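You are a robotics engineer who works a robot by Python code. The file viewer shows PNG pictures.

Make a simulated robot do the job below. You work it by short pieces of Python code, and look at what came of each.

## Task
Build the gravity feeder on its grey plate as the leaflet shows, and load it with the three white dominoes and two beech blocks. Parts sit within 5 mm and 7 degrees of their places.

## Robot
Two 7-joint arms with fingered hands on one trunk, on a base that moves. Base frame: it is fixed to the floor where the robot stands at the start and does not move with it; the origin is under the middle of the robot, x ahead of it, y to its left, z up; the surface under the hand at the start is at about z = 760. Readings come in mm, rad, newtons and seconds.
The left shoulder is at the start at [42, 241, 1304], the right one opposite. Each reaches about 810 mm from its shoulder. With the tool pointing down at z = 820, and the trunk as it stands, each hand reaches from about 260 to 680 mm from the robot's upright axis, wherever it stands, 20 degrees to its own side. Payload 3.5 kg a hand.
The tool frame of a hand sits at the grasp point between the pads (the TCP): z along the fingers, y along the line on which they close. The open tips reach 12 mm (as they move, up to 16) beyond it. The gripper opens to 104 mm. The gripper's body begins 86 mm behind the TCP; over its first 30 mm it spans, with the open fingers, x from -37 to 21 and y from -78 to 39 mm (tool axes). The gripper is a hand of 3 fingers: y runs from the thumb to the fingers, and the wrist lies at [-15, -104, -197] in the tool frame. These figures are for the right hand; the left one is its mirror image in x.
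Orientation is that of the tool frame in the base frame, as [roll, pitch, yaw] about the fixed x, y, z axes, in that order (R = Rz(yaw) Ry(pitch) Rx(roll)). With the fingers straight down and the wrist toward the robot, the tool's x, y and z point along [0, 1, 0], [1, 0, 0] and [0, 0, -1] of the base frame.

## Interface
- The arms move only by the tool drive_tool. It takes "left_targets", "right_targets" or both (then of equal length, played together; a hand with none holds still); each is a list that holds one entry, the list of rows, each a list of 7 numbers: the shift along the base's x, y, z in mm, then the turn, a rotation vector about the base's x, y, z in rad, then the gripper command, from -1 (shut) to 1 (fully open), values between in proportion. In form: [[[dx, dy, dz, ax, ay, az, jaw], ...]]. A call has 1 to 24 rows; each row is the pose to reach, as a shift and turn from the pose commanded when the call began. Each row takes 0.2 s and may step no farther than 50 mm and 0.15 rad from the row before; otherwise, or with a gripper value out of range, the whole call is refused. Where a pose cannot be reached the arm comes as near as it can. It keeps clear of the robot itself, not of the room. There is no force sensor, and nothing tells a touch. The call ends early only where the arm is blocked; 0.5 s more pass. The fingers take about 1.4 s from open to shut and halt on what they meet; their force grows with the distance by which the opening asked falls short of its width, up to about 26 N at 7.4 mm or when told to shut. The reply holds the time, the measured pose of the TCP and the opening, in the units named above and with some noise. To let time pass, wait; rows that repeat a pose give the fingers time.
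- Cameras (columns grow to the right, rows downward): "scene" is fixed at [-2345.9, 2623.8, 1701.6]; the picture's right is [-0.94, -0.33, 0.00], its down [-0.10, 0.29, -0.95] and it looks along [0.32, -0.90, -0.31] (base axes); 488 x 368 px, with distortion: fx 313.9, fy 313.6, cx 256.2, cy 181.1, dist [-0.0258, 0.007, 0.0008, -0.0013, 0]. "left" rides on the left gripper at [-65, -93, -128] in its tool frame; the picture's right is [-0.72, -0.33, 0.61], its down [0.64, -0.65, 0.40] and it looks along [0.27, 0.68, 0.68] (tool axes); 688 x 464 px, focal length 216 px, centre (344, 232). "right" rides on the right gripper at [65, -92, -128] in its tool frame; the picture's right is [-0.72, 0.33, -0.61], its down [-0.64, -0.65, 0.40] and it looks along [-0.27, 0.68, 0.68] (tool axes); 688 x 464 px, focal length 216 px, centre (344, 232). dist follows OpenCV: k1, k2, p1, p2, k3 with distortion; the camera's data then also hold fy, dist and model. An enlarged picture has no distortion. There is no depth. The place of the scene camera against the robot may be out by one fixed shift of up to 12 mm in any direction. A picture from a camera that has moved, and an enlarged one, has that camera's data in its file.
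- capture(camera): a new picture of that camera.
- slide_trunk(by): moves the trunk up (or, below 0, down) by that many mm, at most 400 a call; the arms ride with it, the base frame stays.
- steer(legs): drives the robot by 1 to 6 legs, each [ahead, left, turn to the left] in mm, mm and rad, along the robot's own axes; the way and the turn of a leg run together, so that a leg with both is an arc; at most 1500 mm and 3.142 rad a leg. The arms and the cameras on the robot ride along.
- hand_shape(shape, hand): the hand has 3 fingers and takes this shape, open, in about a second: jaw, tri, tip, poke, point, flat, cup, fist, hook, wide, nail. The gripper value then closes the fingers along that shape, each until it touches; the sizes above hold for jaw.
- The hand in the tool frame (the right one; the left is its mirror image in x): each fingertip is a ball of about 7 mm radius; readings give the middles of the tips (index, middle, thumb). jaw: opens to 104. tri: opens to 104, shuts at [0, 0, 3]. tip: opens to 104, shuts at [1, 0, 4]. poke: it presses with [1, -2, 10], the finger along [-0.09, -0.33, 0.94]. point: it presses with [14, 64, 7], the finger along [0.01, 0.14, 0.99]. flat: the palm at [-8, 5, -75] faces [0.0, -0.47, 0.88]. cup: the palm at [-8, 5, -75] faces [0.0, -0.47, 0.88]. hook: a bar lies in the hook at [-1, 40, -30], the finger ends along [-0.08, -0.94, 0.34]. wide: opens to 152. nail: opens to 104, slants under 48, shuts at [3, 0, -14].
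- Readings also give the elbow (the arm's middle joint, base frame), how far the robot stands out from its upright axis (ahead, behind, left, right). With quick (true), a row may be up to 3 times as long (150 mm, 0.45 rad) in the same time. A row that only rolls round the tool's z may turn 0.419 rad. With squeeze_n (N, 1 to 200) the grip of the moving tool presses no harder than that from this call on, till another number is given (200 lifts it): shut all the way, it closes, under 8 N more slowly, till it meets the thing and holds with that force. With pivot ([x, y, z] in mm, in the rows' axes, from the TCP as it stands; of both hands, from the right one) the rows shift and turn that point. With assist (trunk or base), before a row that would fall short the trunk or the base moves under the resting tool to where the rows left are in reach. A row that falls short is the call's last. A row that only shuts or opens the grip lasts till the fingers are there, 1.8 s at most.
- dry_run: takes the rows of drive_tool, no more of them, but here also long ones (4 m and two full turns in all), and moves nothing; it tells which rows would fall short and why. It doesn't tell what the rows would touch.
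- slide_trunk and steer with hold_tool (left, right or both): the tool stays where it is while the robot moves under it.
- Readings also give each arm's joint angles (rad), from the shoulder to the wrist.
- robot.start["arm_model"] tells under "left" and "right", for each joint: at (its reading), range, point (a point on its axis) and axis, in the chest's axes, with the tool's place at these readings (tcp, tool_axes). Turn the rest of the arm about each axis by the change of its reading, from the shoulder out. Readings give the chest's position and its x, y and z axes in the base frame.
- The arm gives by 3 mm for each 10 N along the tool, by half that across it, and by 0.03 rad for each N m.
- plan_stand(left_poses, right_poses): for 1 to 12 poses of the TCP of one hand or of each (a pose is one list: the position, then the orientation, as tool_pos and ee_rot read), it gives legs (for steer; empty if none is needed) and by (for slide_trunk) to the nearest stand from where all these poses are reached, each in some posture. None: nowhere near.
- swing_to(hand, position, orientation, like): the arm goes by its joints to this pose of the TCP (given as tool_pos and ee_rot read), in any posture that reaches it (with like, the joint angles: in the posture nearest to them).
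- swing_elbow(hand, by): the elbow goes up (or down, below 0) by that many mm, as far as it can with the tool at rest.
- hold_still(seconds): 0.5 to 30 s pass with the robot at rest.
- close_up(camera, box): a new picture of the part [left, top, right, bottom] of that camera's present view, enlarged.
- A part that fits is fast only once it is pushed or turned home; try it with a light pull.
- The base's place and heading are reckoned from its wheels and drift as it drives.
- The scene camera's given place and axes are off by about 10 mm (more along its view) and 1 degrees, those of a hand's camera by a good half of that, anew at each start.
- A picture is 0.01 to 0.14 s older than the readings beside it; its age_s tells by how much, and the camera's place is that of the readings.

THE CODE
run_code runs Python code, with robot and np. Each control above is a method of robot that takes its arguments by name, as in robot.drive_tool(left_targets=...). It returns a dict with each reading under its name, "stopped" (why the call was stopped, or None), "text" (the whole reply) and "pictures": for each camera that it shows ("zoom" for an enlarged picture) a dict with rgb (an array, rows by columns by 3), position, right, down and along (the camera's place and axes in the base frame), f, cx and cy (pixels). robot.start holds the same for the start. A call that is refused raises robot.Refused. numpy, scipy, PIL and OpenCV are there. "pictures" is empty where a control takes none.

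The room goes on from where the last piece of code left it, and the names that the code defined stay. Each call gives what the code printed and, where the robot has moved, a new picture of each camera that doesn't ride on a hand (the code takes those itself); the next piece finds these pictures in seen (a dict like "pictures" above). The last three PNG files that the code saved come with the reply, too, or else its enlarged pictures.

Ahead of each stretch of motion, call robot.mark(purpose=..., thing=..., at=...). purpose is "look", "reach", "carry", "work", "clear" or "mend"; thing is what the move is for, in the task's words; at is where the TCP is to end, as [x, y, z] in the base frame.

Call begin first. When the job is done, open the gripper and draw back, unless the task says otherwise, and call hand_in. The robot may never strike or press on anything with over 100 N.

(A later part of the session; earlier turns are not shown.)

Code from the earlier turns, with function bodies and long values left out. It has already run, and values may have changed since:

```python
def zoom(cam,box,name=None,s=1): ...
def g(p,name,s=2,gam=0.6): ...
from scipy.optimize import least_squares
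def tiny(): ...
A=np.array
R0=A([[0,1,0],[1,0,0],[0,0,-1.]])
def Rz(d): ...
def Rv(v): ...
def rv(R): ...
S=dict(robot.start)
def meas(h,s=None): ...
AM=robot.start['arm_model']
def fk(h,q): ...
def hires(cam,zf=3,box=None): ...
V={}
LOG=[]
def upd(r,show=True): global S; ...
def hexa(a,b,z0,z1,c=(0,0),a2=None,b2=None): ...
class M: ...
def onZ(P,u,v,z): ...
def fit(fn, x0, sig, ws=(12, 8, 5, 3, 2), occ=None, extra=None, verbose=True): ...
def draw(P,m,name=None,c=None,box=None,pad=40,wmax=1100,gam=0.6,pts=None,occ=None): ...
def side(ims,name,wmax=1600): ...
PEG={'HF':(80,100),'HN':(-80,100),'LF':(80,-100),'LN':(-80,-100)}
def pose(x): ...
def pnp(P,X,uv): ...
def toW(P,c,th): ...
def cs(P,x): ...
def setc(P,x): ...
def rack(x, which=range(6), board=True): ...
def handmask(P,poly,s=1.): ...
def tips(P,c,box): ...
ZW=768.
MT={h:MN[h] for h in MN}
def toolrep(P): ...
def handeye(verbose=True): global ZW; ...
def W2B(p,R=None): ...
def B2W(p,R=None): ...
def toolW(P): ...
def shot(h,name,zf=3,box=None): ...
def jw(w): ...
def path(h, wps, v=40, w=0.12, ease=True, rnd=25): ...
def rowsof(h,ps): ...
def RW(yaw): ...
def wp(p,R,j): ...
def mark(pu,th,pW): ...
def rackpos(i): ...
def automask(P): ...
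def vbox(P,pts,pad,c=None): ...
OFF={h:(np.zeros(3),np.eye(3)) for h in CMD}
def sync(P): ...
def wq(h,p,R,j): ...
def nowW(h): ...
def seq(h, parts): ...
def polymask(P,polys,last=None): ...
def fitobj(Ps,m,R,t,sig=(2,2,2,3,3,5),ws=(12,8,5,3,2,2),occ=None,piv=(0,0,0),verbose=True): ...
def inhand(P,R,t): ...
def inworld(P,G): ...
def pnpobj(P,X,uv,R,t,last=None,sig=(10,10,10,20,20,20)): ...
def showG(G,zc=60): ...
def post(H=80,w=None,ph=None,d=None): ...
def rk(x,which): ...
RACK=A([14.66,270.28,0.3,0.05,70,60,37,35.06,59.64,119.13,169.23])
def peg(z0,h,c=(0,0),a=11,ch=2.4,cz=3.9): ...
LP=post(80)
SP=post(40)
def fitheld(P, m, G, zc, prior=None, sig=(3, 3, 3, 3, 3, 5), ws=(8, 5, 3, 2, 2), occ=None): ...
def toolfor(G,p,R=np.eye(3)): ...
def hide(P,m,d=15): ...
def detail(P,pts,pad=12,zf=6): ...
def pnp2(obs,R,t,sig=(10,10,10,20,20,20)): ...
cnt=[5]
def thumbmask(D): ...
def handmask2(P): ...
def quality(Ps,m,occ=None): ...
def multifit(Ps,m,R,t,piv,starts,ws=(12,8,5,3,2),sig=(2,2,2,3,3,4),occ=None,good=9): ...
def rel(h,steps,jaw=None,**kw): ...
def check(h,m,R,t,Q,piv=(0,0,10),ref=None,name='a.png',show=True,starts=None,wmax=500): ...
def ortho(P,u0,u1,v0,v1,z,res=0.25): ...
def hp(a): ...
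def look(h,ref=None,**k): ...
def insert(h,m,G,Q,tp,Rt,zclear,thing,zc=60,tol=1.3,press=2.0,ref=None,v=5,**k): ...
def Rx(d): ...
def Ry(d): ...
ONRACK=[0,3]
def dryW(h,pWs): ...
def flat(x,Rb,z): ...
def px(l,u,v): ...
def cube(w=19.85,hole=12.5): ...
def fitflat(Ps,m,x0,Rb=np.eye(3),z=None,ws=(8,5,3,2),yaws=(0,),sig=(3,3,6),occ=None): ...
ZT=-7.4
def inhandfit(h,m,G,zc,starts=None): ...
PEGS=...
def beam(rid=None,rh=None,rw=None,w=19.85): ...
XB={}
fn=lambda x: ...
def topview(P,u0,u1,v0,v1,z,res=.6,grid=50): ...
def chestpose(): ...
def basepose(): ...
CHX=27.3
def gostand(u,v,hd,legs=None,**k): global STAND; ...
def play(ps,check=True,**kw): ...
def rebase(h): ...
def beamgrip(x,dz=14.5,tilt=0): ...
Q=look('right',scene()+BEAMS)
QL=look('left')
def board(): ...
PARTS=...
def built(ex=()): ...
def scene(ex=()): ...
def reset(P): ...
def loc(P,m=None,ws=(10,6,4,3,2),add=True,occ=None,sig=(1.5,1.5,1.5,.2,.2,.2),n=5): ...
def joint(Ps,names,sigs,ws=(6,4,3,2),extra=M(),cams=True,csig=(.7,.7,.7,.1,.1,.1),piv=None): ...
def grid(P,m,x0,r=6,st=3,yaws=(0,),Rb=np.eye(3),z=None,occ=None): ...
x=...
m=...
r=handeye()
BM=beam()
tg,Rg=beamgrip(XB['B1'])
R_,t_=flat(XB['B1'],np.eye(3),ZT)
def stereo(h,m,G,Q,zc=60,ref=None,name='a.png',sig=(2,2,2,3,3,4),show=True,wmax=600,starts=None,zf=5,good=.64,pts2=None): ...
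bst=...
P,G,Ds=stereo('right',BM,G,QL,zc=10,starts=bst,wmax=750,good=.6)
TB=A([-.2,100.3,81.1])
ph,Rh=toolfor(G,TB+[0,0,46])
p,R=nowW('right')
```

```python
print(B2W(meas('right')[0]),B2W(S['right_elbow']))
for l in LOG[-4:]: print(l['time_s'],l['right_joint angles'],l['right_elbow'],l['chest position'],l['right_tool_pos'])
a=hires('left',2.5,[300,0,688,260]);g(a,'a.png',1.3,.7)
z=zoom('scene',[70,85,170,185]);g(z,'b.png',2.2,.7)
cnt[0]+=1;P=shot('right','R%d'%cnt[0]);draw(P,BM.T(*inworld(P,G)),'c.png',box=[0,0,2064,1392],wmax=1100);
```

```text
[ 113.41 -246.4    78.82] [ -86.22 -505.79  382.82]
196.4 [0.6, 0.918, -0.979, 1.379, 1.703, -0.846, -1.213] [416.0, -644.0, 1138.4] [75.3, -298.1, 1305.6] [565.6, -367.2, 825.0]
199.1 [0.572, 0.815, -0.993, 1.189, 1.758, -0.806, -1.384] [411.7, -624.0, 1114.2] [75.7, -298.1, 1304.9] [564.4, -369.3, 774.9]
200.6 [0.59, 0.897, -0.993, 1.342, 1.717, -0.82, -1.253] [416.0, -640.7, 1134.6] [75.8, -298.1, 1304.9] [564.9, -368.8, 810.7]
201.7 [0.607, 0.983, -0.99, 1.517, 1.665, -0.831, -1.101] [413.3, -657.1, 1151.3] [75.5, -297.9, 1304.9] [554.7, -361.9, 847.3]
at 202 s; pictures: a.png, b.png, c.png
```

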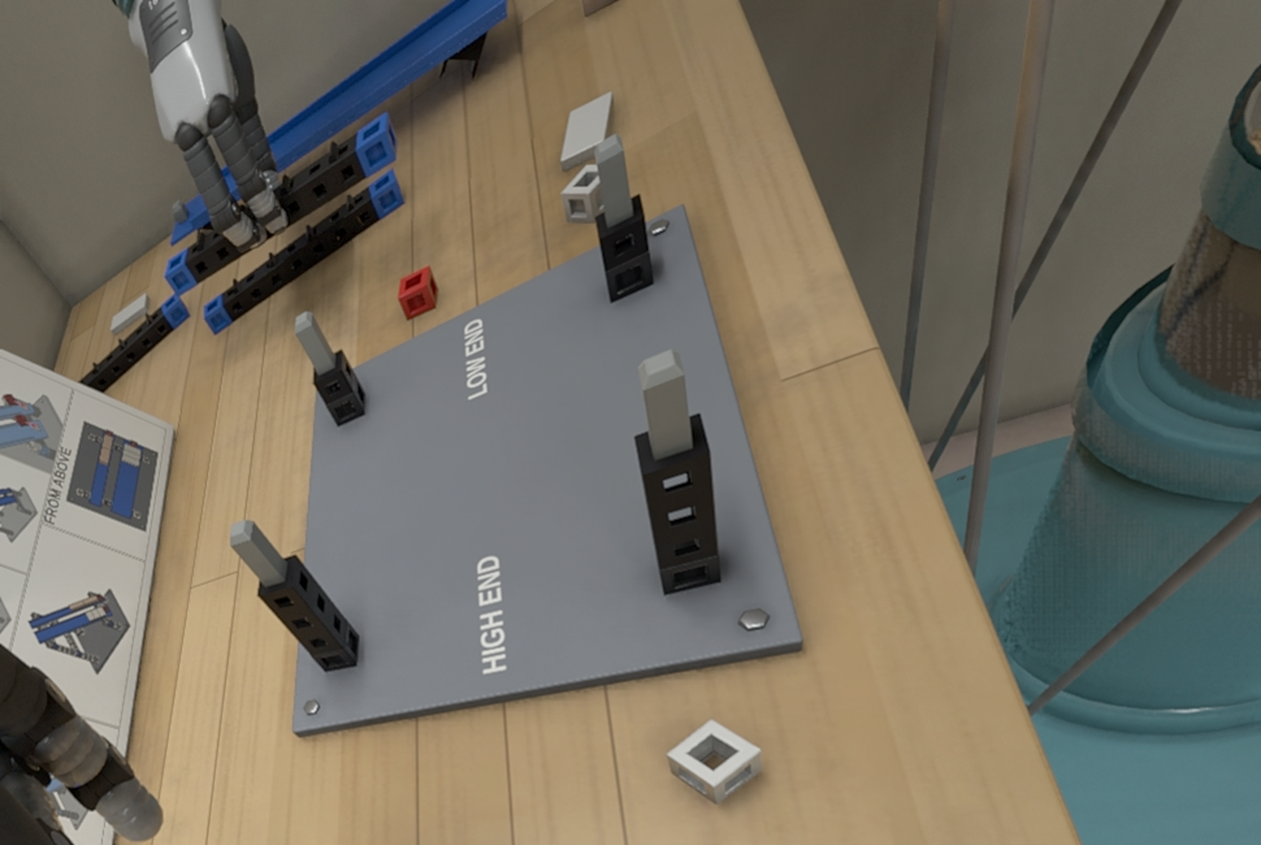

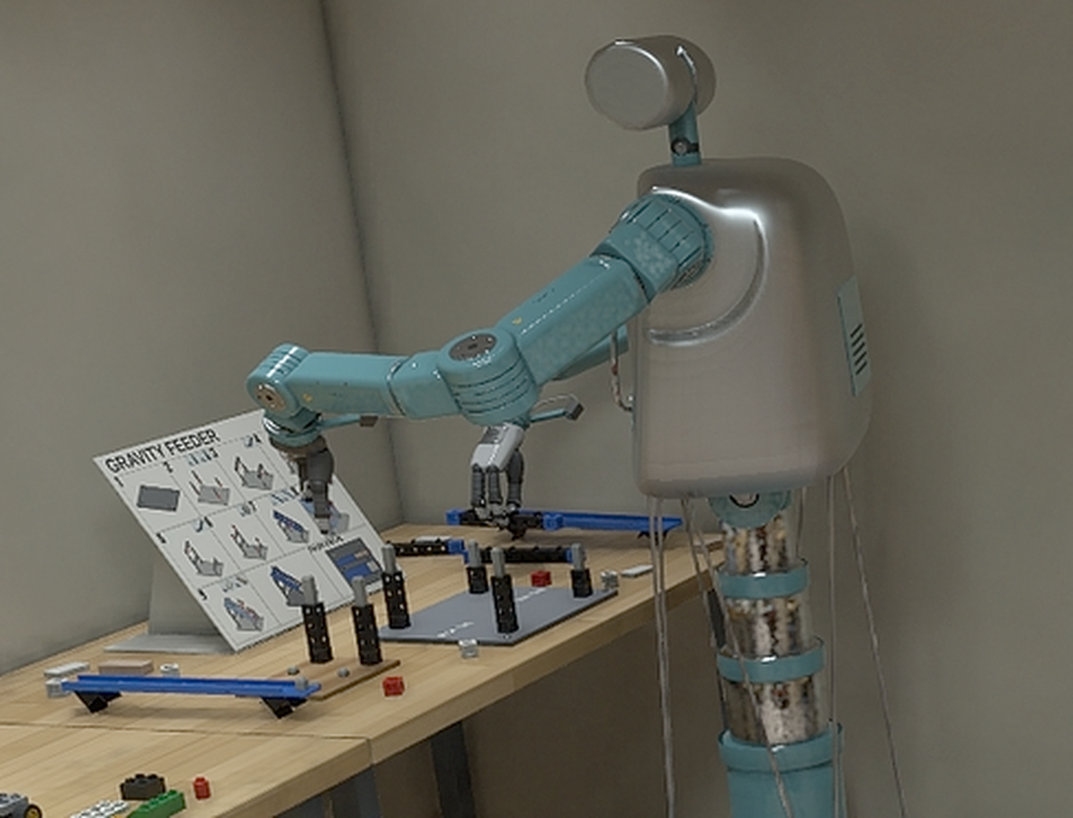

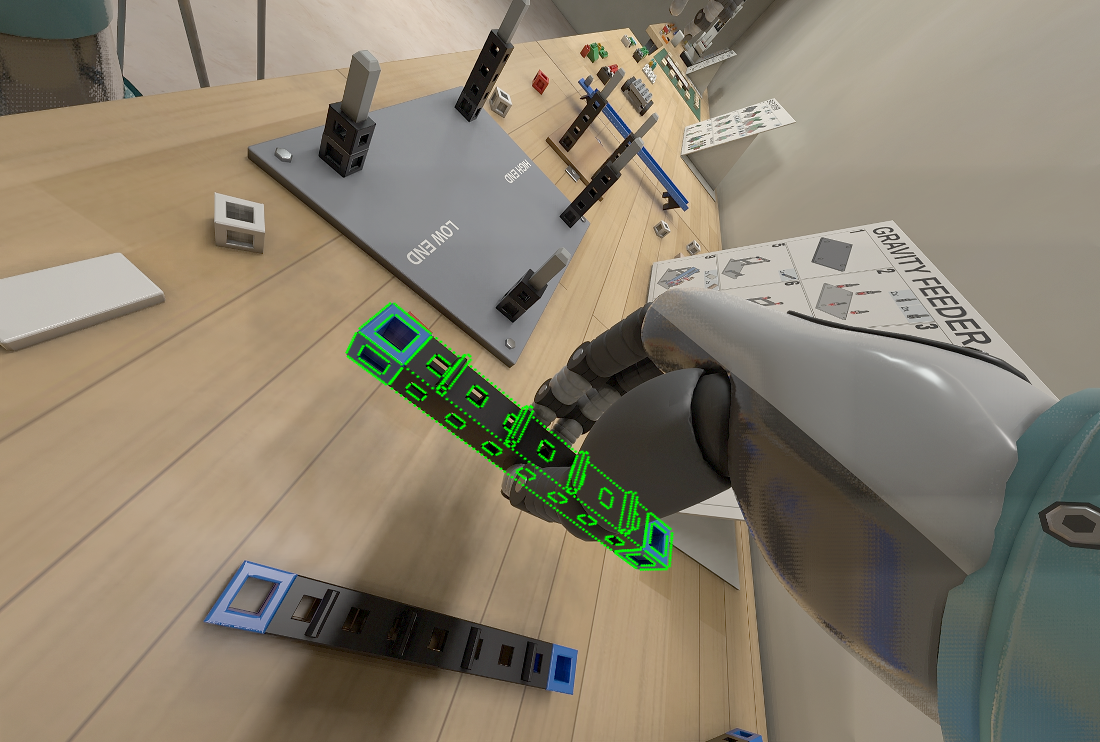

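```python
for u,v in((806,530),(790,720),(779,960),(700,440)): print(onZ(V['R1'],u/.7,v/.7,ZT))
l=V['L1']
print(onZ(l,1035/.7,3/.7,ZT))
a=hires('left',2,[380,0,688,200])
for X in [(u,v,z) for u in(-86,) for v in(-506,) for z in(383,)]: pass
def armpts(h,q=None):
    ax=A(S['chest axes']).T;c=A(S['chest position']);q=S[h+'_joint angles'] if q is None else q
    t,R,pts=fk(h,q);return [B2W(c+ax@p) for p in pts+[t]]
print(np.array(armpts('right')))
z=zoom('scene',[120,120,180,170]);g(z,'b.png',2,.7)
```

```text
[ 416.   -552.94   -7.4 ]
[ 153.42 -546.09   -7.4 ]
[ -40.09 -552.28   -7.4 ]
[ 448.77 -343.19   -7.4 ]
[ 471.51 -546.67   -7.4 ]
[[-274.74 -245.42  535.23]
 [-256.15 -309.79  535.25]
 [-210.24 -374.96  492.4 ]
 [ -84.   -507.55  383.44]
 [  -8.53 -472.57  340.46]
 [ 123.   -352.13  276.94]
 [ 125.04 -319.21  232.89]
 [ 114.63 -247.69   79.32]]
at 202 s; pictures: b.png
```

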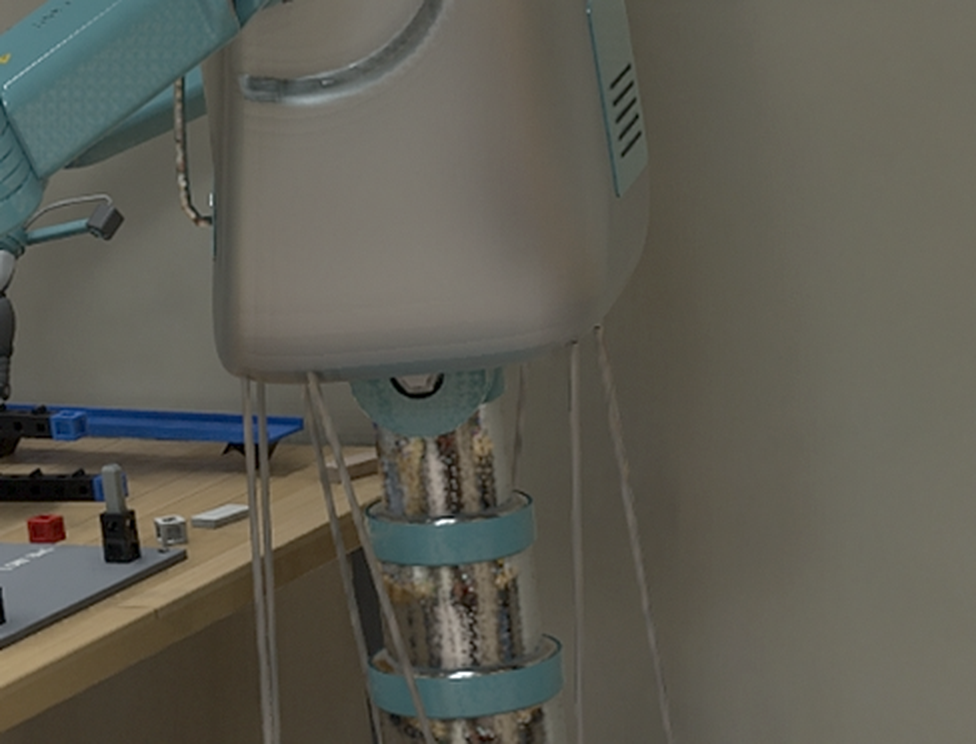

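```python
def chestW(b=None,dz=0):
    b=basepose() if b is None else b
    return A([b[0],b[1],1304.8-ZW+dz])+Rz(b[2])@A([CHX,0,0]),Rz(b[2])@Ry(3.55)
def ikscan(h,p,R,b=None,dz=0,q0=None,show=True):
    c,Rc=chestW(b,dz);pc=Rc.T@(A(p,float)-c);Rr=Rc.T@R;rg=A(AM[h]['range']);out=[]
    q=A(q0 if q0 is not None else S[h+'_joint angles'],float)
    for q2 in np.arange(-.3,1.61,.2):
        best=None
        for st in (q,[.5,q2,-1,1.5,0,-1,0],[.5,q2,-1,1.5,1.5,-1,-1.5],[0,q2,-.3,1.5,-.5,-.5,2],[.5,q2,-.5,1.5,2,-1,-2.5]):
            f=lambda x:np.r_[fk(h,x)[0]-pc,rv(fk(h,x)[1]@Rr.T)*200,(x[1]-q2)*100]
            r=least_squares(f,np.clip(st,rg[:,0]+.01,rg[:,1]-.01),bounds=(rg[:,0],rg[:,1]),max_nfev=25)
            if r.cost<.5: best=r.x;break
        if best is not None:
            e=c+Rc@fk(h,best)[2][3];mg=np.minimum(best-rg[:,0],rg[:,1]-best).min();out.append((best,e,mg))
            if show: print(best.round(2),'elbow',e.round(0),'margin %.2f'%mg)
    return out
pt,Rt=B2W(*meas('right'));ikscan('right',pt,Rt);print()
tg2,Rg2=beamgrip(XB['B2']);o=ikscan('right',tg2,Rg2);print();o=ikscan('right',tg2+[0,0,90],Rg2);tiny()
```

```text
[ 0.61 -0.3   1.    1.52 -0.04 -1.93 -2.04] elbow [-113. -200.  292.] margin 0.08
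[ 0.4  -0.1   0.63  1.52  0.37 -1.87 -1.71] elbow [-144. -263.  258.] margin 0.13
[ 0.29  0.1   0.37  1.52  0.67 -1.75 -1.49] elbow [-156. -323.  250.] margin 0.26
[ 0.23  0.3   0.15  1.52  0.9  -1.59 -1.33] elbow [-156. -378.  257.] margin 0.41
[ 0.23  0.5  -0.07  1.52  1.11 -1.41 -1.22] elbow [-148. -427.  278.] margin 0.59
[ 0.28  0.7  -0.33  1.52  1.3  -1.21 -1.13] elbow [-131. -468.  309.] margin 0.80
[ 0.44  0.9  -0.72  1.52  1.53 -0.96 -1.09] elbow [-103. -499.  355.] margin 0.99

[ 0.6   0.1   0.87  0.92  0.18 -1.74 -2.18] elbow [ -80. -313.  288.] margin 0.27
[ 0.45  0.3   0.37  0.92  0.73 -1.62 -1.94] elbow [-100. -368.  282.] margin 0.39
[ 0.42  0.5  -0.06  0.92  1.15 -1.44 -1.81] elbow [-101. -414.  296.] margin 0.56
[ 0.49  0.7  -0.55  0.92  1.58 -1.22 -1.76] elbow [ -87. -451.  327.] margin 0.79

[ 0.41  0.3   0.39  1.3   0.78 -1.89 -1.71] elbow [-112. -372.  276.] margin 0.12
[ 0.35  0.5   0.13  1.3   1.09 -1.71 -1.58] elbow [-117. -423.  291.] margin 0.30
[ 0.35  0.7  -0.16  1.3   1.36 -1.51 -1.5 ] elbow [-113. -467.  320.] margin 0.50
[ 0.45  0.9  -0.53  1.3   1.64 -1.28 -1.49] elbow [ -98. -501.  361.] margin 0.73
[ 1.06  1.1  -1.57  1.3   2.23 -0.9  -1.65] elbow [ -54. -517.  446.] margin 0.64
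at 202 s; pictures: t.png
```

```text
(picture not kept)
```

```python
mark('mend','beam',pt)
upd(robot.swing_elbow(hand='right',by=-120));print(B2W(S['right_elbow']),S['right_joint angles'],S['right_gripper_width'],B2W(meas('right')[0]))
rebase('right');ph,Rh=toolfor(G,TB+[0,0,46]);p,R=nowW('right');mark('carry','beam',ph)
play({'right':seq('right',[([(p+[-15,20,35],R,-1),([30,-110,152],Rh,-1),(ph+[0,-25,14],Rh,-1),(ph+[0,0,3],Rh,-1),(ph,Rh,-1)],[28,32,32,16,3])])});print(S['right_fingertips'],B2W(S['right_elbow']))
P,G,Ds=stereo('right',BM,G,QL,zc=10,starts=bst,wmax=750,good=.6)
```

```text
[-151.56 -407.68  267.52] [0.225, 0.407, 0.035, 1.522, 1.014, -1.506, -1.269] 15.5 [ 112.82 -246.78   78.62]
right W [ -1.54 103.41 143.52] err [0.01 1.74 1.86] [ 0.15 -0.37 -0.04] w 15.5
[[6.3, 13.5, 3.7], [-11.2, 12.9, 3.5], [1.3, -17.0, 2.3]] [ -88.3  -260.92  288.12]
loc q 0.76 d [-0.13 -1.18 -1.19  0.14 -0.13  0.07] sd 0.31 tool [ -1.54 102.32 142.77] [ 0.27 -0.27 89.45]
quality [0.42, 0.38, 0.28, 0.33, 0.41, 0.33, 0.41, 0.23, 0.41]
fit [(982, 539, 0.69), (816, 317, 1.18)]
obj d [-0.01  0.02 -0.01  0.07 -0.02 -0.01] sd [0.02 0.03 0.03 0.15 0.03 0.02]
PART at [  0.54 100.97 127.66] rot [-0.28 -0.94 -0.96]
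tips in part frame [[-8.3, 14.7, 11.7], [9.2, 14.3, 11.6], [-3.1, -15.7, 12.7]]
OFF [-0.23 -0.68 -1.11] [-0.33  0.28 -0.03]
at 207 s; pictures: scene, a.png
```

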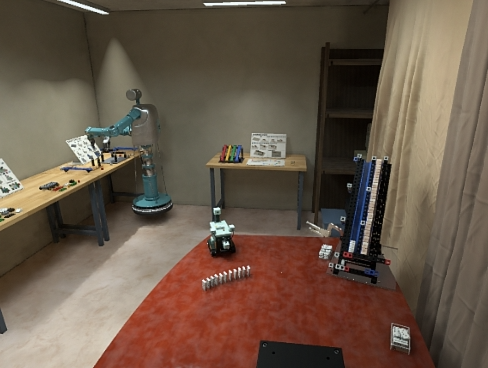

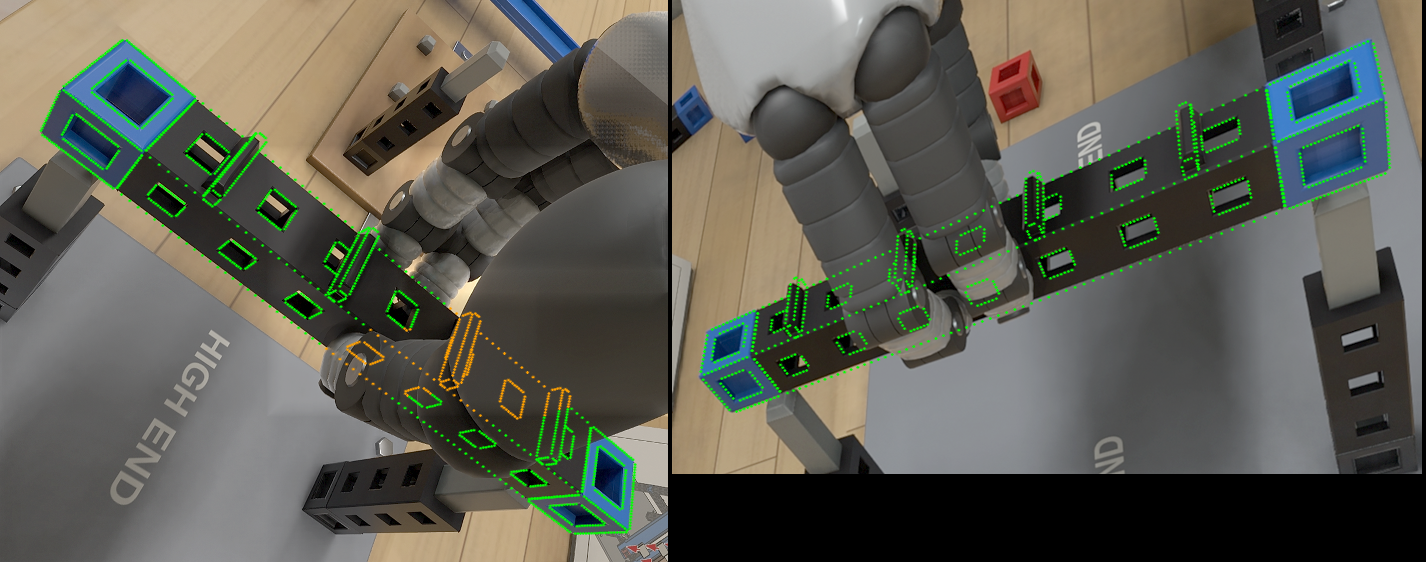

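```python
def check(h,m,R,t,Q,piv=(0,0,10),ref=None,name='a.png',show=True,starts=None,wmax=500,zf=5,good=.66):
    cnt[0]+=1;P=shot(h,h[0].upper()+str(cnt[0]));held=m.T(R,t)
    automask(P);hide(P,held,60);loc(P,ref,add=False,n=3);pts=held.h.reshape(-1,3)
    D1=detail(P,pts,zf=zf);handmask2(D1);Ds=[D1]
    if Q is not None: Ds.append(detail(Q,pts,pad=6,zf=zf))
    if starts is None: starts=[[0,0,z,0,0,0] for z in(0,1.5,3)]+[[0,0,1,a,b,0] for a,b in((1.5,0),(-1.5,0),(0,1.5),(0,-1.5))]
    R,t=multifit(Ds,m,R,A(t,float),piv,starts,ws=(8,5,3,2),occ=built(),good=good)
    print('PART at',t,'rot',np.degrees(rv(R)))
    if show: side([draw(D,m.T(R,t),box=[0,0,9999,9999],wmax=wmax,occ=built()) for D in Ds],name)
    else: tiny()
    return P,(R,t),Ds
P,G,ok=insert('right',BM,G,QL,TB,np.eye(3),39.5,'beam',zc=10,press=3,starts=bst,show=False,v=5)
if ok: P,T_,Ds=check('right',BM,np.eye(3),TB,QL,wmax=750)
print(S['right_fingertips'])
```

```text
right W [ -1.85 101.43 133.12] err [ 0.45  0.6  -1.51] [ 0.32 -0.31 -0.2 ] w 15.5
loc q 0.78 d [-0.07 -0.65  0.33  0.17 -0.16  0.01] sd 0.32 tool [ -1.63 101.49 135.45] [ 1.27  0.11 90.26]
quality [0.44, 0.44, 0.44, 0.44, 0.44, 0.44, 0.44, 0.43, 0.37]
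fit [(980, 553, 0.7), (820, 395, 0.98)]
obj d [-0.    0.02 -0.    0.04 -0.01 -0.01] sd [0.02 0.03 0.03 0.15 0.03 0.02]
PART at [  0.25 100.22 120.3 ] rot [-0.17 -0.02 -0.14]
tips in part frame [[-8.3, 14.7, 11.8], [9.2, 14.3, 11.7], [-3.1, -15.7, 12.6]]
OFF [-0.66 -0.71 -0.82] [-0.45  0.32  0.12]
right W [ -2.09 101.27  95.22] err [0.69 0.46 2.78] [ 0.36 -0.5   0.18] w 14.0
loc q 0.75 d [-0.48 -0.31 -0.49  0.12 -0.04 -0.04] sd 0.34 tool [ -2.3  101.59  95.85] [ 1.37 -0.1  90.72]
quality [0.44, 0.45, 0.31, 0.45, 0.45, 0.37, 0.41]
fit [(915, 505, 0.56), (689, 316, 1.0)]
obj d [-0.01  0.02 -0.01  0.05  0.    0.01] sd [0.02 0.03 0.04 0.15 0.03 0.02]
PART at [ -0.15 100.45  81.12] rot [ 0.13 -0.    0.29]
[[6.3, 13.5, 3.7], [-11.2, 12.9, 3.5], [0.8, -16.7, 3.2]]
at 210 s; pictures: scene, t.png, a.png
```

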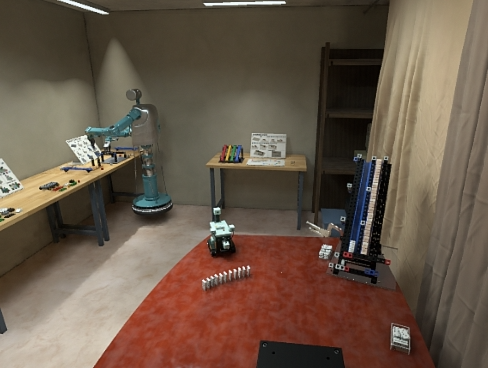

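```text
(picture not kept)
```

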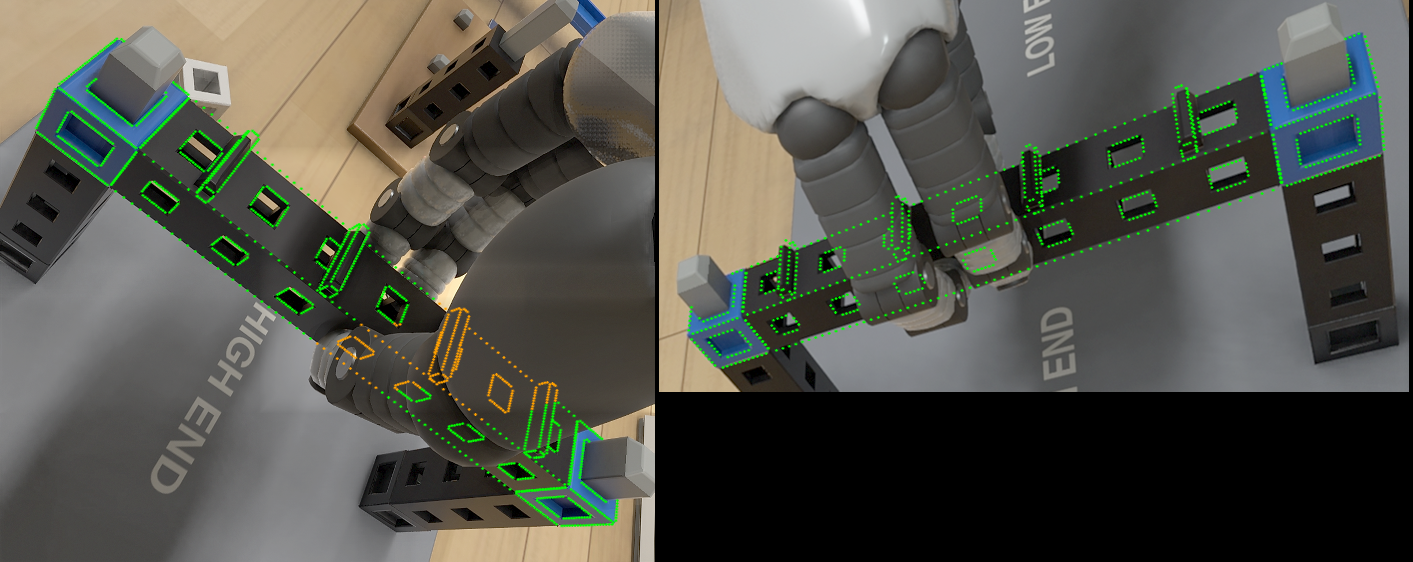

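```python
PARTS['B1']=(BM,np.eye(3),A([-.15,100.45,81.1]))
OFF['right']=(A([-.6,-.5,-.8]),np.eye(3));p,R=nowW('right')
tg,Rg=beamgrip(XB['B2'])
mark('clear','beam',p+[0,0,45])
play({'right':seq('right',[('jaw',jw(42)),([(p+[0,-3,45],R,jw(42))],25)])})
mark('reach','beam',tg)
def elb(): print('elbows L',B2W(S['left_elbow']).round(0),'R',B2W(S['right_elbow']).round(0));return B2W(S['right_elbow'])
play({'right':seq('right',[([([20,-60,140],R,jw(42)),([100,-240,110],Rg,jw(42))],45)])})
if elb()[1]<-440: raise RuntimeError('elbow')
play({'right':seq('right',[([(tg+[0,0,50],Rg,jw(42)),(tg+[0,0,45],Rg,jw(42))],[30,4])])});elb()
Q=look('right',scene()+BM.T(*flat(XB['B3'],np.eye(3),ZT)))
x=grid([Q],BM,XB['B2'],r=3,st=1,yaws=(-.7,0,.7));x=fitflat([Q],BM,x,ws=(4,3,2));draw(Q,BM.T(*flat(x,np.eye(3),ZT)),'a.png',wmax=600);
```

```text
right W [ -0.14  96.98 136.62] err [ 2.87 -0.4  -0.82] [ 0.15 -0.36  0.18] w 40.2
right W [  96.65 -241.1   109.22] err [-2.45 -1.27  0.02] [ 0.    0.06 -0.2 ] w 40.2
elbows L [-297.  408.  408.] R [-111. -494.  344.]
Traceback (most recent call last):
  File "code86", line 10, in <module>
    if elb()[1]<-440: raise RuntimeError('elbow')
                      ^^^^^^^^^^^^^^^^^^^^^^^^^^^
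RuntimeError: elbow
at 215 s; pictures: scene
```

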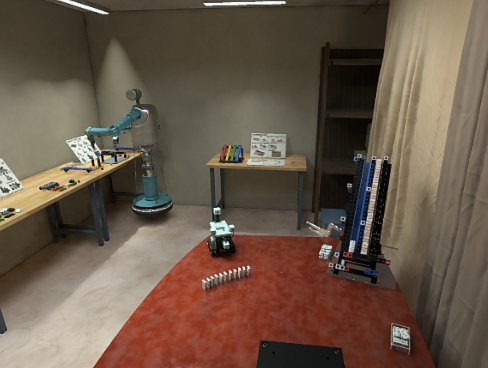

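```python
for l in LOG[-7:]: print(l['time_s'],l['right_joint angles'],B2W(l['right_elbow']).round(0),B2W(l['right_tool_pos']).round(0))
upd(robot.swing_elbow(hand='right',by=-90));elb()
play({'right':seq('right',[([(tg+[0,0,50],Rg,jw(42)),(tg+[0,0,45],Rg,jw(42))],[40,5])])});elb();print(S['right_joint angles'])
Q=look('right',scene()+BM.T(*flat(XB['B3'],np.eye(3),ZT)))
x=grid([Q],BM,XB['B2'],r=3,st=1,yaws=(-.7,0,.7));x=fitflat([Q],BM,x,ws=(4,3,2));draw(Q,BM.T(*flat(x,np.eye(3),ZT)),'a.png',wmax=600);
```

```text
201.7 [0.607, 0.983, -0.99, 1.517, 1.665, -0.831, -1.101] [ -86. -506.  383.] [ 113. -246.   79.]
203.7 [0.225, 0.407, 0.035, 1.522, 1.014, -1.506, -1.269] [-152. -408.  268.] [ 113. -247.   79.]
207.1 [0.62, 0.061, -0.911, 1.553, 0.691, -1.227, -0.328] [ -88. -261.  288.] [ -2. 103. 144.]
207.8 [0.614, 0.065, -0.908, 1.527, 0.723, -1.204, -0.365] [ -89. -259.  286.] [ -2. 101. 133.]
210.3 [0.581, 0.058, -0.925, 1.417, 0.728, -1.094, -0.445] [-100. -257.  285.] [ -2. 101.  95.]
212.5 [0.616, 0.079, -0.906, 1.545, 0.735, -1.213, -0.37] [ -89. -263.  288.] [ -0.  97. 137.]
214.7 [0.393, 0.852, -0.546, 1.6, 1.484, -1.203, -1.178] [-111. -494.  344.] [  97. -241.  109.]
elbows L [-297.  408.  408.] R [-150. -360.  254.]
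right W [ 132.15 -321.84   52.22] err [-1.38  0.2   0.92] [-0.05 -0.14 -0.03] w 40.2
elbows L [-297.  408.  408.] R [-117. -396.  284.]
[0.372, 0.405, 0.199, 1.14, 0.948, -1.662, -1.738]
loc q 0.62 d [ 0.84  1.14 -1.58  0.15 -0.03  0.08] sd 0.25 tool [ 132.63 -319.74   50.68] [-0.04 -0.26 97.7 ]
OFF [ 1.35 -2.35  0.62] [-0.19  0.14 -0.15]
flat [ 136.28 -320.41    7.79] q 0.46
at 218 s; pictures: scene, a.png
```

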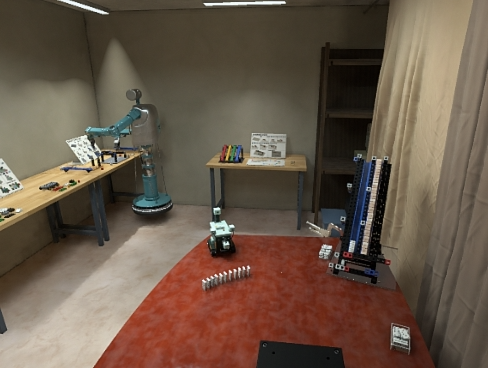

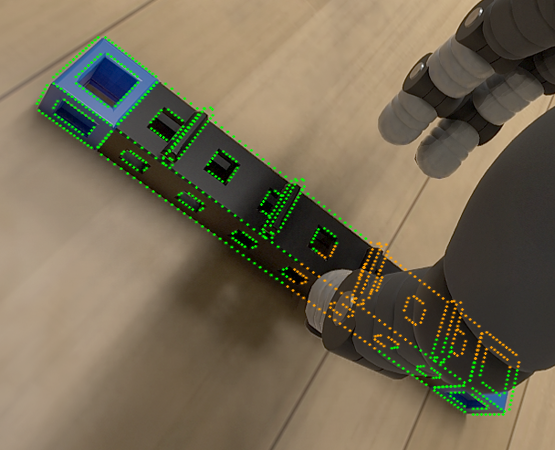

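```python
XB['B2']=x;tg,Rg=beamgrip(x)
play({'right':seq('right',[([(tg+[0,0,25],Rg,jw(40)),(tg+[0,0,3],Rg,jw(38)),(tg,Rg,jw(36))],[20,12,3]),('jaw',-1)])},squeeze_n=10);print(S['right_fingertips'])
TB=A([-.25,-99.9,41.1]);R_,t_=flat(x,np.eye(3),ZT);G=(Rg.T@R_,Rg.T@(t_-tg)+[0,-1.5,0]);ph,Rh=toolfor(G,TB+[0,0,46])
mark('carry','beam',ph)
play({'right':seq('right',[([(tg+[0,0,10],Rg,-1),(tg+[-5,8,45],Rg,-1)],[6,18])])});print(S['right_fingertips']);elb()
assert S['right_gripper_width']>10
play({'right':seq('right',[([([70,-230,105],Rh,-1),(ph+[8,-30,14],Rh,-1),(ph+[0,0,3],Rh,-1),(ph,Rh,-1)],[30,30,16,3])])});print(S['right_fingertips']);elb()
P,G,Ds=stereo('right',BM,G,QL,zc=10,starts=bst,wmax=750,good=.5)
```

```text
right W [ 134.8  -323.83    7.72] err [-0.21 -0.63  0.  ] [ 0.14 -0.28 -0.12] w 17.0
[[5.4, 14.9, 3.4], [-10.9, 14.9, 4.8], [-0.4, -14.7, 2.4]]
right W [ 130.11 -314.14   52.82] err [-0.26  1.09  0.1 ] [ 0.14 -0.28 -0.12] w 16.9
[[5.2, 15.3, 3.9], [-10.9, 14.9, 4.8], [-0.4, -14.7, 2.4]]
elbows L [-297.  408.  408.] R [-119. -400.  281.]
right W [  -1.25 -100.81  103.42] err [0.13 0.21 1.2 ] [ 0.05 -0.23  0.34] w 17.3
[[4.6, 14.3, 3.7], [-10.9, 14.9, 4.8], [0.4, -16.0, 3.3]]
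elbows L [-297.  408.  408.] R [-206. -369.  242.]
loc q 0.75 d [ 0.18  0.3   0.18 -0.05 -0.11  0.06] sd 0.26 tool [  -0.98 -101.03  104.26] [-0.2  -0.03 90.13]
quality [0.5]
fit [(968, 493, 0.74), (608, 362, 0.77)]
obj d [ 0.01  0.05 -0.06 -0.28 -0.01 -0.01] sd [0.02 0.03 0.04 0.16 0.04 0.02]
PART at [   1.73 -101.36   87.91] rot [-0.78 -0.05  0.59]
tips in part frame [[-7.2, 14.5, 12.8], [8.3, 15.0, 11.7], [-3.2, -15.8, 12.9]]
OFF [-0.43 -0.04 -2.04] [-0.11  0.31 -0.28]
at 225 s; pictures: scene, a.png
```

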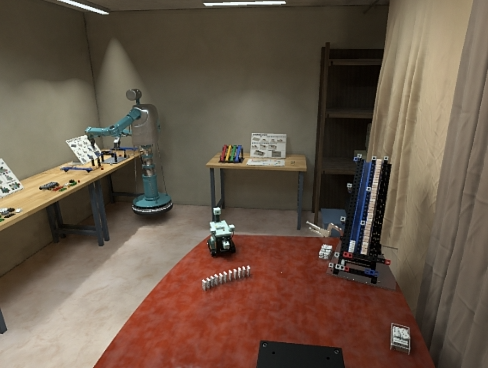

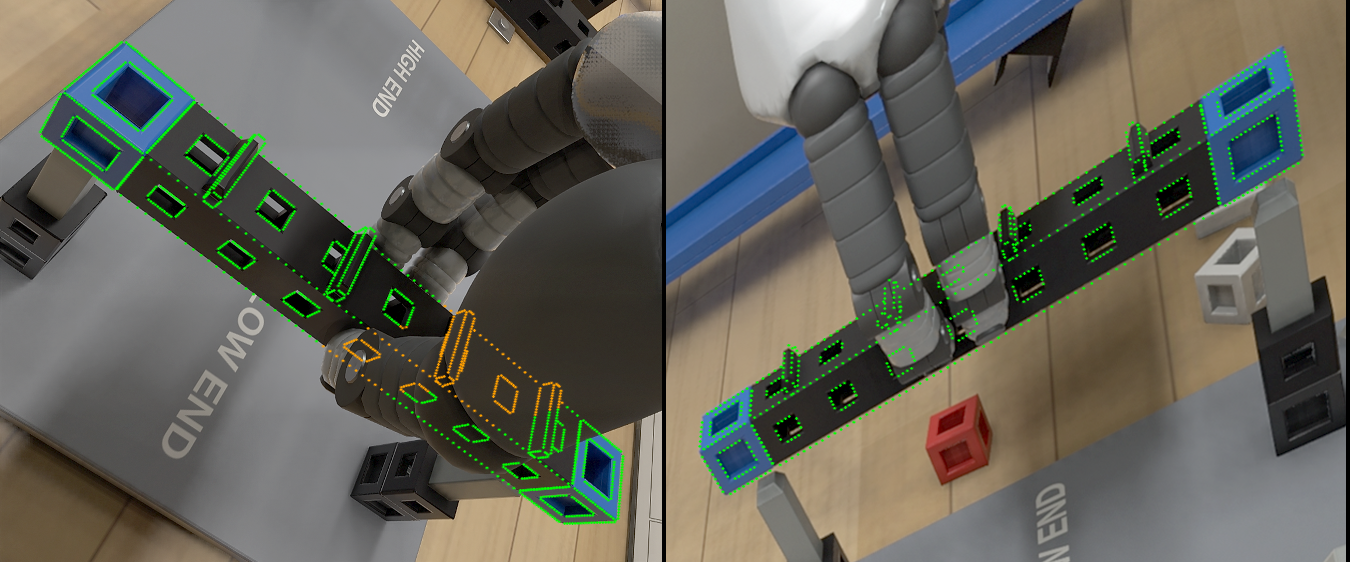

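```python
P,G,ok=insert('right',BM,G,QL,TB,np.eye(3),39.5,'beam',zc=10,press=3,starts=bst,show=False,v=5,good=.48)
if ok: P,T_,Ds=check('right',BM,np.eye(3),TB,QL,wmax=650,good=.5)
print(S['right_fingertips'])
```

```text
right W [ -3.   -99.92  95.32] err [ 0.42 -0.12  0.41] [-0.14 -0.26  0.42] w 17.3
loc q 0.75 d [-0.09 -0.13 -0.    0.08 -0.08  0.02] sd 0.26 tool [  -3.74 -100.07   96.94] [ 0.38 -0.48 89.58]
quality [0.51]
fit [(963, 506, 0.67), (617, 366, 0.72)]
obj d [ 0.    0.03  0.01  0.14 -0.01 -0.02] sd [0.02 0.03 0.04 0.16 0.04 0.02]
PART at [  -0.94 -100.1    80.4 ] rot [-0.13  0.01  0.04]
tips in part frame [[-7.3, 14.4, 13.0], [8.2, 14.9, 11.9], [-3.3, -16.0, 13.0]]
OFF [ 0.28  0.42 -2.02] [ 0.02  0.3  -0.32]
right W [  -2.15 -100.72   55.92] err [ 0.78 -1.03  3.3 ] [ 0.23 -0.17  0.11] w 17.9
loc q 0.75 d [-0.14  0.37 -0.26  0.15  0.09 -0.09] sd 0.21 tool [ -2.29 -99.33  56.23] [ 0.83 -0.95 89.37]
quality [0.49, 0.51]
fit [(901, 493, 0.65), (544, 381, 0.68)]
obj d [ 0.02  0.02 -0.03  0.08  0.02 -0.  ] sd [0.02 0.03 0.04 0.16 0.04 0.03]
PART at [  0.3  -99.7   41.03] rot [ 0.    0.06 -0.11]
[[5.4, 13.9, 2.8], [-11.2, 14.7, 3.4], [0.3, -15.4, 1.9]]
at 228 s; pictures: scene, t.png, a.png
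```

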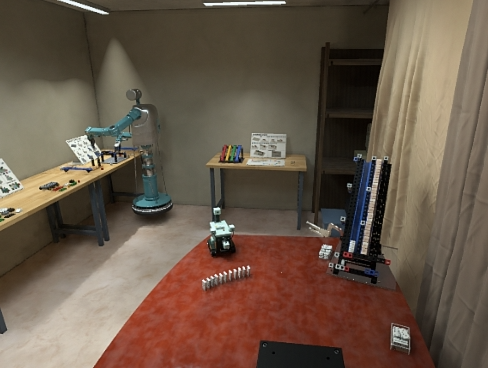

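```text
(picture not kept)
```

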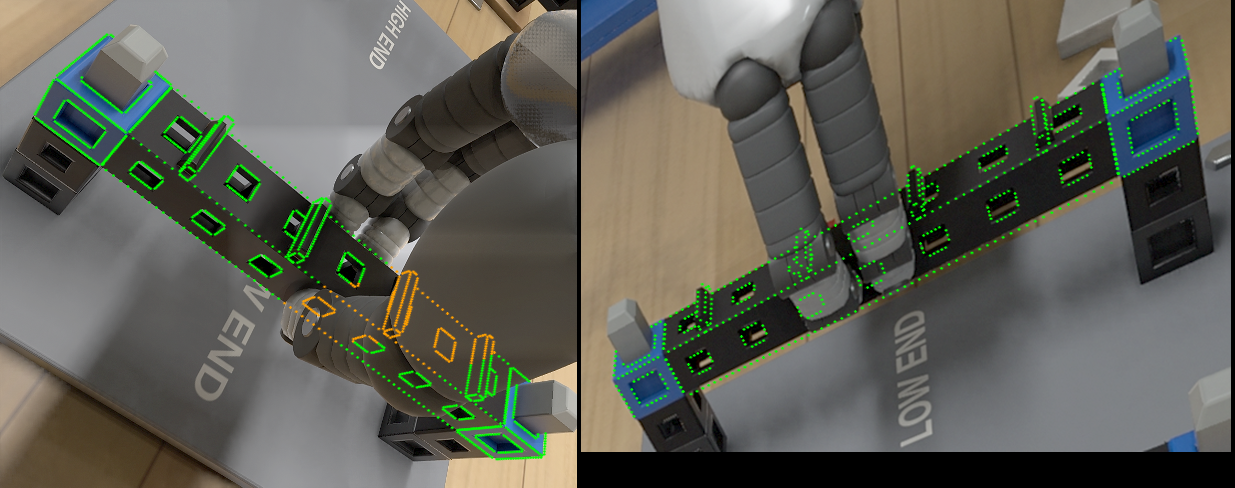

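```python
PARTS['B2']=(BM,np.eye(3),A([0,-99.8,41.1]))
OFF['right']=(A([0,.3,-1.]),np.eye(3));p,R=nowW('right')
Rg=Rx(-30)@R0;pD=rackpos(3);tg=pD+[0.5,0,70]-Rg[:,2]*3.5
print(dryW('left',[(tg+[0,25,75],Rg),(tg,Rg),(tg+[0,0,130],Rg),([80,102,205],Rg),([80,102,175],Rg),([80,110,250],Rg),([85,280,200],Rg),([85,272,74],Rg),([85,272,200],Rg),([-80,102,205],Rg),([-80,102,175],Rg),([-80,120,245],Rg)]))
sync(QL)
mark('clear','beam',[20,-130,190])
play({'right':seq('right',[('jaw',jw(42)),([(p+[0,-3,45],R,jw(42)),([20,-130,190],RW(60),jw(42))],[25,35])])});elb()
mark('reach','long post',tg)
play({'left':seq('left',[([(tg+[0,25,75],Rg,jw(38)),(tg+[0,8,35],Rg,jw(37)),(tg+[0,1,4],Rg,jw(36)),(tg,Rg,jw(36))],[35,25,15,4])])});elb()
Q=look('right');P=look('left');pt,Rt=toolW(P);T=pt+A(S['left_fingertips'])@Rt.T;print('tips rel. post',T-pD)
draw(Q,scene(),'a.png',wmax=700);
```

```text
every row is in reach
OFF [-1.36 -2.49  1.38] [ 0.05 -0.05 -0.05]
right W [  19.98 -129.85  186.82] err [-0.05 -0.16 -2.18] [ 0.18 -0.12  0.04] w 41.2
elbows L [-297.  408.  408.] R [-212. -369.  239.]
left W [ 14.08 269.38  72.82] err [ 0.86 -0.33 -1.9 ] [ 0.   -0.02 -0.2 ] w 36.1
elbows L [-343.  389.  352.] R [-215. -365.  239.]
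loc q 0.73 d [ 0.76 -0.13  0.99  0.07  0.01 -0.01] sd 0.21 tool [  20.46 -129.89  188.6 ] [ 0.07 -0.15 60.14]
OFF [-0.43  0.1   0.4 ] [-0.14  0.06 -0.14]
loc q 0.65 d [ 0.81  0.49  0.67  0.04 -0.06  0.06] sd 0.10 tool [ 15.07 270.36  73.89] [-29.92  -0.08  -0.17]
OFF [-1.62 -0.83  0.82] [-0.06  0.05  0.1 ]
tips rel. post [[ 24.81  -2.28  69.65]
 [ -3.08  31.99 110.38]
 [-25.49  -1.28  70.67]]
at 234 s; pictures: scene, a.png
```

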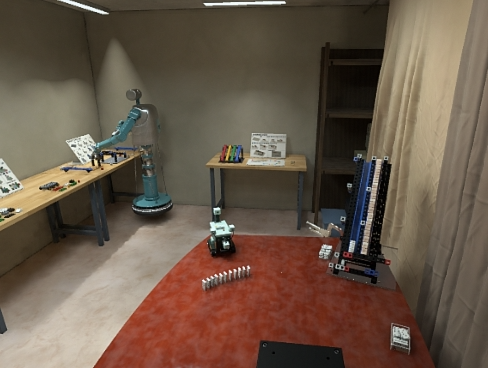

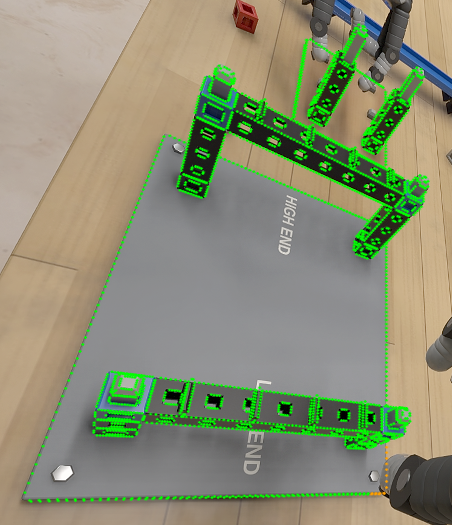

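```python
def takepost(i,tgt,via):
    global ONRACK
    pX=rackpos(i);tg=pX+[0.5,0,70]-Rg[:,2]*3.5
    play({'left':seq('left',[([(tg,Rg,jw(30))],5),('jaw',-1)])},squeeze_n=6);print(S['left_fingertips'])
    G=(Rg.T,Rg.T@(pX-tg));ph,Rh=toolfor(G,A(tgt)+[0,0,27]);mark('carry','long post',ph)
    play({'left':seq('left',[([(tg+[0,0,12],Rg,-1)],6),([(tg+[0,0,45],Rg,-1)],18)])});assert S['left_gripper_width']>10
    ONRACK=[k for k in ONRACK if k!=i]
    play({'left':seq('left',[([(tg+[0,0,120],Rg,-1),(A(via,float),Rg,-1),(ph+[0,15,10],Rh,-1),(ph+[0,0,3],Rh,-1),(ph,Rh,-1)],[25,25,25,12,3])])});print(S['left_fingertips']);elb()
    return G
TP=A([79.8,100.4,101.1])
G=takepost(3,TP,[35,225,215])
P,G,Ds=stereo('left',LP,G,Q,zc=70,sig=(1.5,1.5,1.5,3,3,3),good=.55)
```

```text
left W [ 14.37 273.62  71.62] err [ 0.52  2.22 -2.54] [ 0.11 -0.12 -0.34] w 13.1
[[-1.0, 12.8, 3.6], [9.0, -2.7, -52.0], [-0.1, -16.9, 2.8]]
left W [ 15.22 274.25 117.72] err [ 1.22  3.02 -1.44] [ 0.16 -0.06 -0.26] w 14.2
left W [ 78.53 100.1  200.42] err [ 0.31 -1.53 -1.54] [ 0.16 -0.06  0.2 ] w 12.6
[[-0.2, 12.6, 3.9], [7.6, -2.1, -58.8], [-1.5, -17.0, 2.1]]
elbows L [-268.  357.  352.] R [-215. -368.  244.]
loc q 0.67 d [0.3  0.49 0.86 0.07 0.09 0.  ] sd 0.21 tool [ 79.72 101.08 200.51] [-30.     0.     0.31]
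quality [0.64]
fit [(449, 346, 0.61), (380, 279, 0.69)]
obj d [-0.01 -0.01  0.    0.01  0.02  0.11] sd [0.04 0.03 0.07 0.04 0.05 0.22]
PART at [ 76.77  98.07 128.63] rot [0.16 0.87 0.31]
tips in part frame [[14.5, 1.1, 68.8], [-0.8, 39.3, 118.9], [-15.1, 0.8, 70.6]]
OFF [-1.28  0.33  1.44] [-0.04 -0.03 -0.2 ]
at 240 s; pictures: scene, a.png
```

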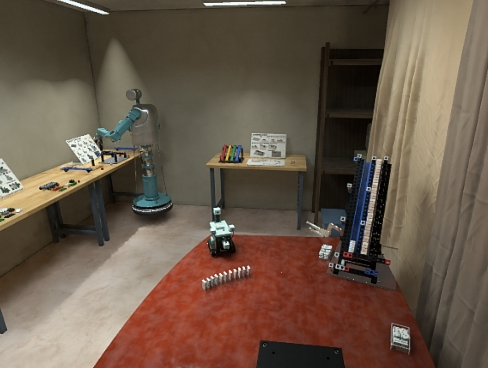

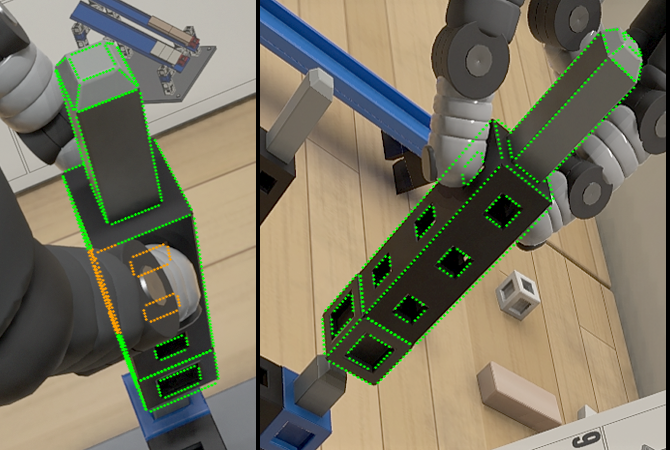

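```python
TP=A([79.8,100.6,101.1])
P,G,ok=insert('left',LP,G,Q,TP,Rz(-1),20,'long post',zc=70,press=3,show=False,good=.55,sig=(1.5,1.5,1.5,3,3,3))
if ok: P,T_,Ds=check('left',LP,np.eye(3),TP,Q,good=.58)
```

```text
left W [ 80.91 104.1  192.42] err [ 0.39 -0.18 -2.03] [-0.16  0.01  0.11] w 12.6
loc q 0.64 d [ 0.61  0.66  0.86 -0.01  0.05 -0.  ] sd 0.20 tool [ 81.68 104.79 192.71] [-30.45  -0.46  -1.2 ]
quality [0.65]
fit [(448, 340, 0.54), (375, 293, 0.58)]
obj d [-0.   -0.    0.    0.    0.    0.02] sd [0.04 0.03 0.07 0.04 0.05 0.22]
PART at [ 79.84 101.29 120.74] rot [-0.25 -0.01 -0.93]
tips in part frame [[14.4, 1.1, 68.9], [-0.8, 39.4, 119.0], [-15.2, 0.9, 70.7]]
OFF [-1.   -0.66  1.74] [ 0.25 -0.01 -0.17]
left W [ 82.12 105.48 173.52] err [1.11 2.41 1.7 ] [-0.13 -0.01  0.18] w 12.7
loc q 0.62 d [0.73 0.23 0.12 0.05 0.04 0.08] sd 0.16 tool [ 82.92 104.83 172.98] [-30.04  -0.51  -1.22]
quality [0.46, 0.47, 0.47, 0.44, 0.67]
fit [(450, 338, 0.56), (353, 278, 0.62)]
obj d [-0.   -0.01  0.01 -0.    0.   -0.01] sd [0.07 0.06 0.07 0.05 0.05 0.21]
PART at [ 80.05 101.07 102.02] rot [-0.68  0.58 -2.49]
at 243 s; pictures: scene, t.png, a.png
```

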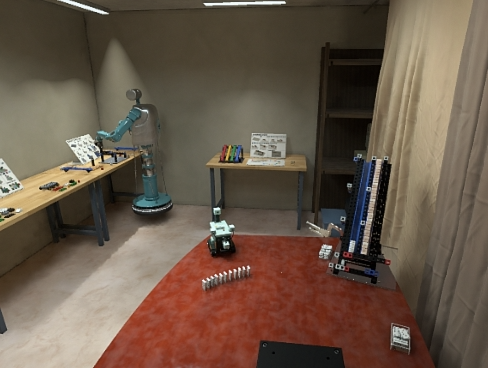

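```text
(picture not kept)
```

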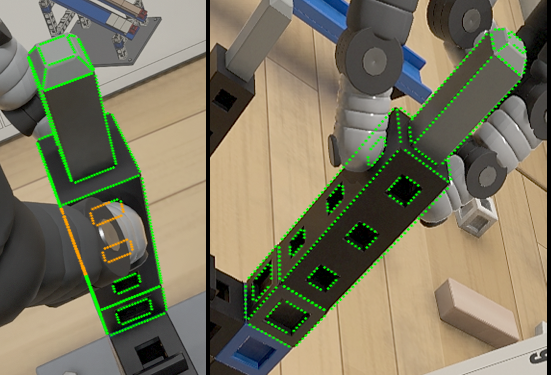

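```python
PARTS['HF2']=(LP,Rz(-2),A([80,100.8,101.2]))
OFF['left']=(A([-1.2,-.5,1.3]),np.eye(3));p,R=nowW('left')
pA=rackpos(0);tg=pA+[0.5,0,70]-Rg[:,2]*3.5
mark('clear','long post',p+[0,40,15])
play({'left':seq('left',[('jaw',jw(37)),([(p+[0,40,15],R,jw(37))],20)])})
mark('reach','long post',tg)
play({'left':seq('left',[([(tg+[0,-10,85],Rg,jw(37)),(tg+[0,4,35],Rg,jw(37)),(tg+[0,1,4],Rg,jw(36)),(tg,Rg,jw(36))],[40,25,15,4])])})
P=look('left');pt,Rt=toolW(P);T=pt+A(S['left_fingertips'])@Rt.T;print('tips rel. post',T-pA)
TP=A([-80.1,100.2,101.1])
G=takepost(0,TP,[20,215,215])
P,G,Ds=stereo('left',LP,G,Q,zc=70,sig=(1.5,1.5,1.5,3,3,3),good=.55)
```

```text
left W [ 82.18 145.74 185.32] err [ 1.11  2.68 -1.5 ] [ 0.05 -0.02  0.26] w 36.8
left W [ 84.47 273.96  72.22] err [ 0.13  2.19 -2.41] [ 0.06 -0.37 -0.01] w 36.5
loc q 0.62 d [ 0.93  0.48  0.45 -0.05  0.24  0.05] sd 0.08 tool [ 85.62 274.2   71.85] [-30.03  -0.15  -0.05]
OFF [-1.21 -2.66  2.78] [0.   0.16 0.01]
tips rel. post [[ 25.47   1.98  67.97]
 [ -3.04  33.97 107.84]
 [-24.54   2.26  68.71]]
left W [ 85.39 271.11  74.42] err [ 1.64  1.74 -1.69] [-0.12 -0.   -0.11] w 19.1
[[0.2, 15.4, 4.7], [7.7, -3.9, -52.9], [0.7, -16.0, 1.7]]
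left W [ 83.75 271.56 118.02] err [-0.06  1.84 -3.09] [-0.    0.02 -0.05] w 17.1
left W [-79.47  99.41 201.72] err [ 1.87  0.2  -2.19] [-0.28 -0.04 -0.05] w 17.1
[[0.2, 15.4, 4.7], [8.1, -3.1, -59.3], [-1.2, -16.6, 2.7]]
elbows L [-383.  408.  374.] R [-216. -369.  242.]
loc q 0.70 d [ 0.67  1.31  0.15  0.   -0.03 -0.  ] sd 0.39 tool [-78.24 101.3  202.29] [-30.14   0.18  -0.06]
quality [0.77]
fit [(429, 337, 0.38), (365, 337, 0.18)]
obj d [-0.    0.    0.    0.    0.    0.02] sd [0.03 0.03 0.04 0.04 0.04 0.17]
PART at [-79.35  99.35 128.56] rot [-0.54  0.86  1.58]
tips in part frame [[15.4, -1.4, 69.8], [-2.6, 37.7, 121.3], [-16.6, -0.6, 71.8]]
OFF [-2.68 -2.31  1.62] [0.17 0.04 0.11]
at 254 s; pictures: scene, a.png
```

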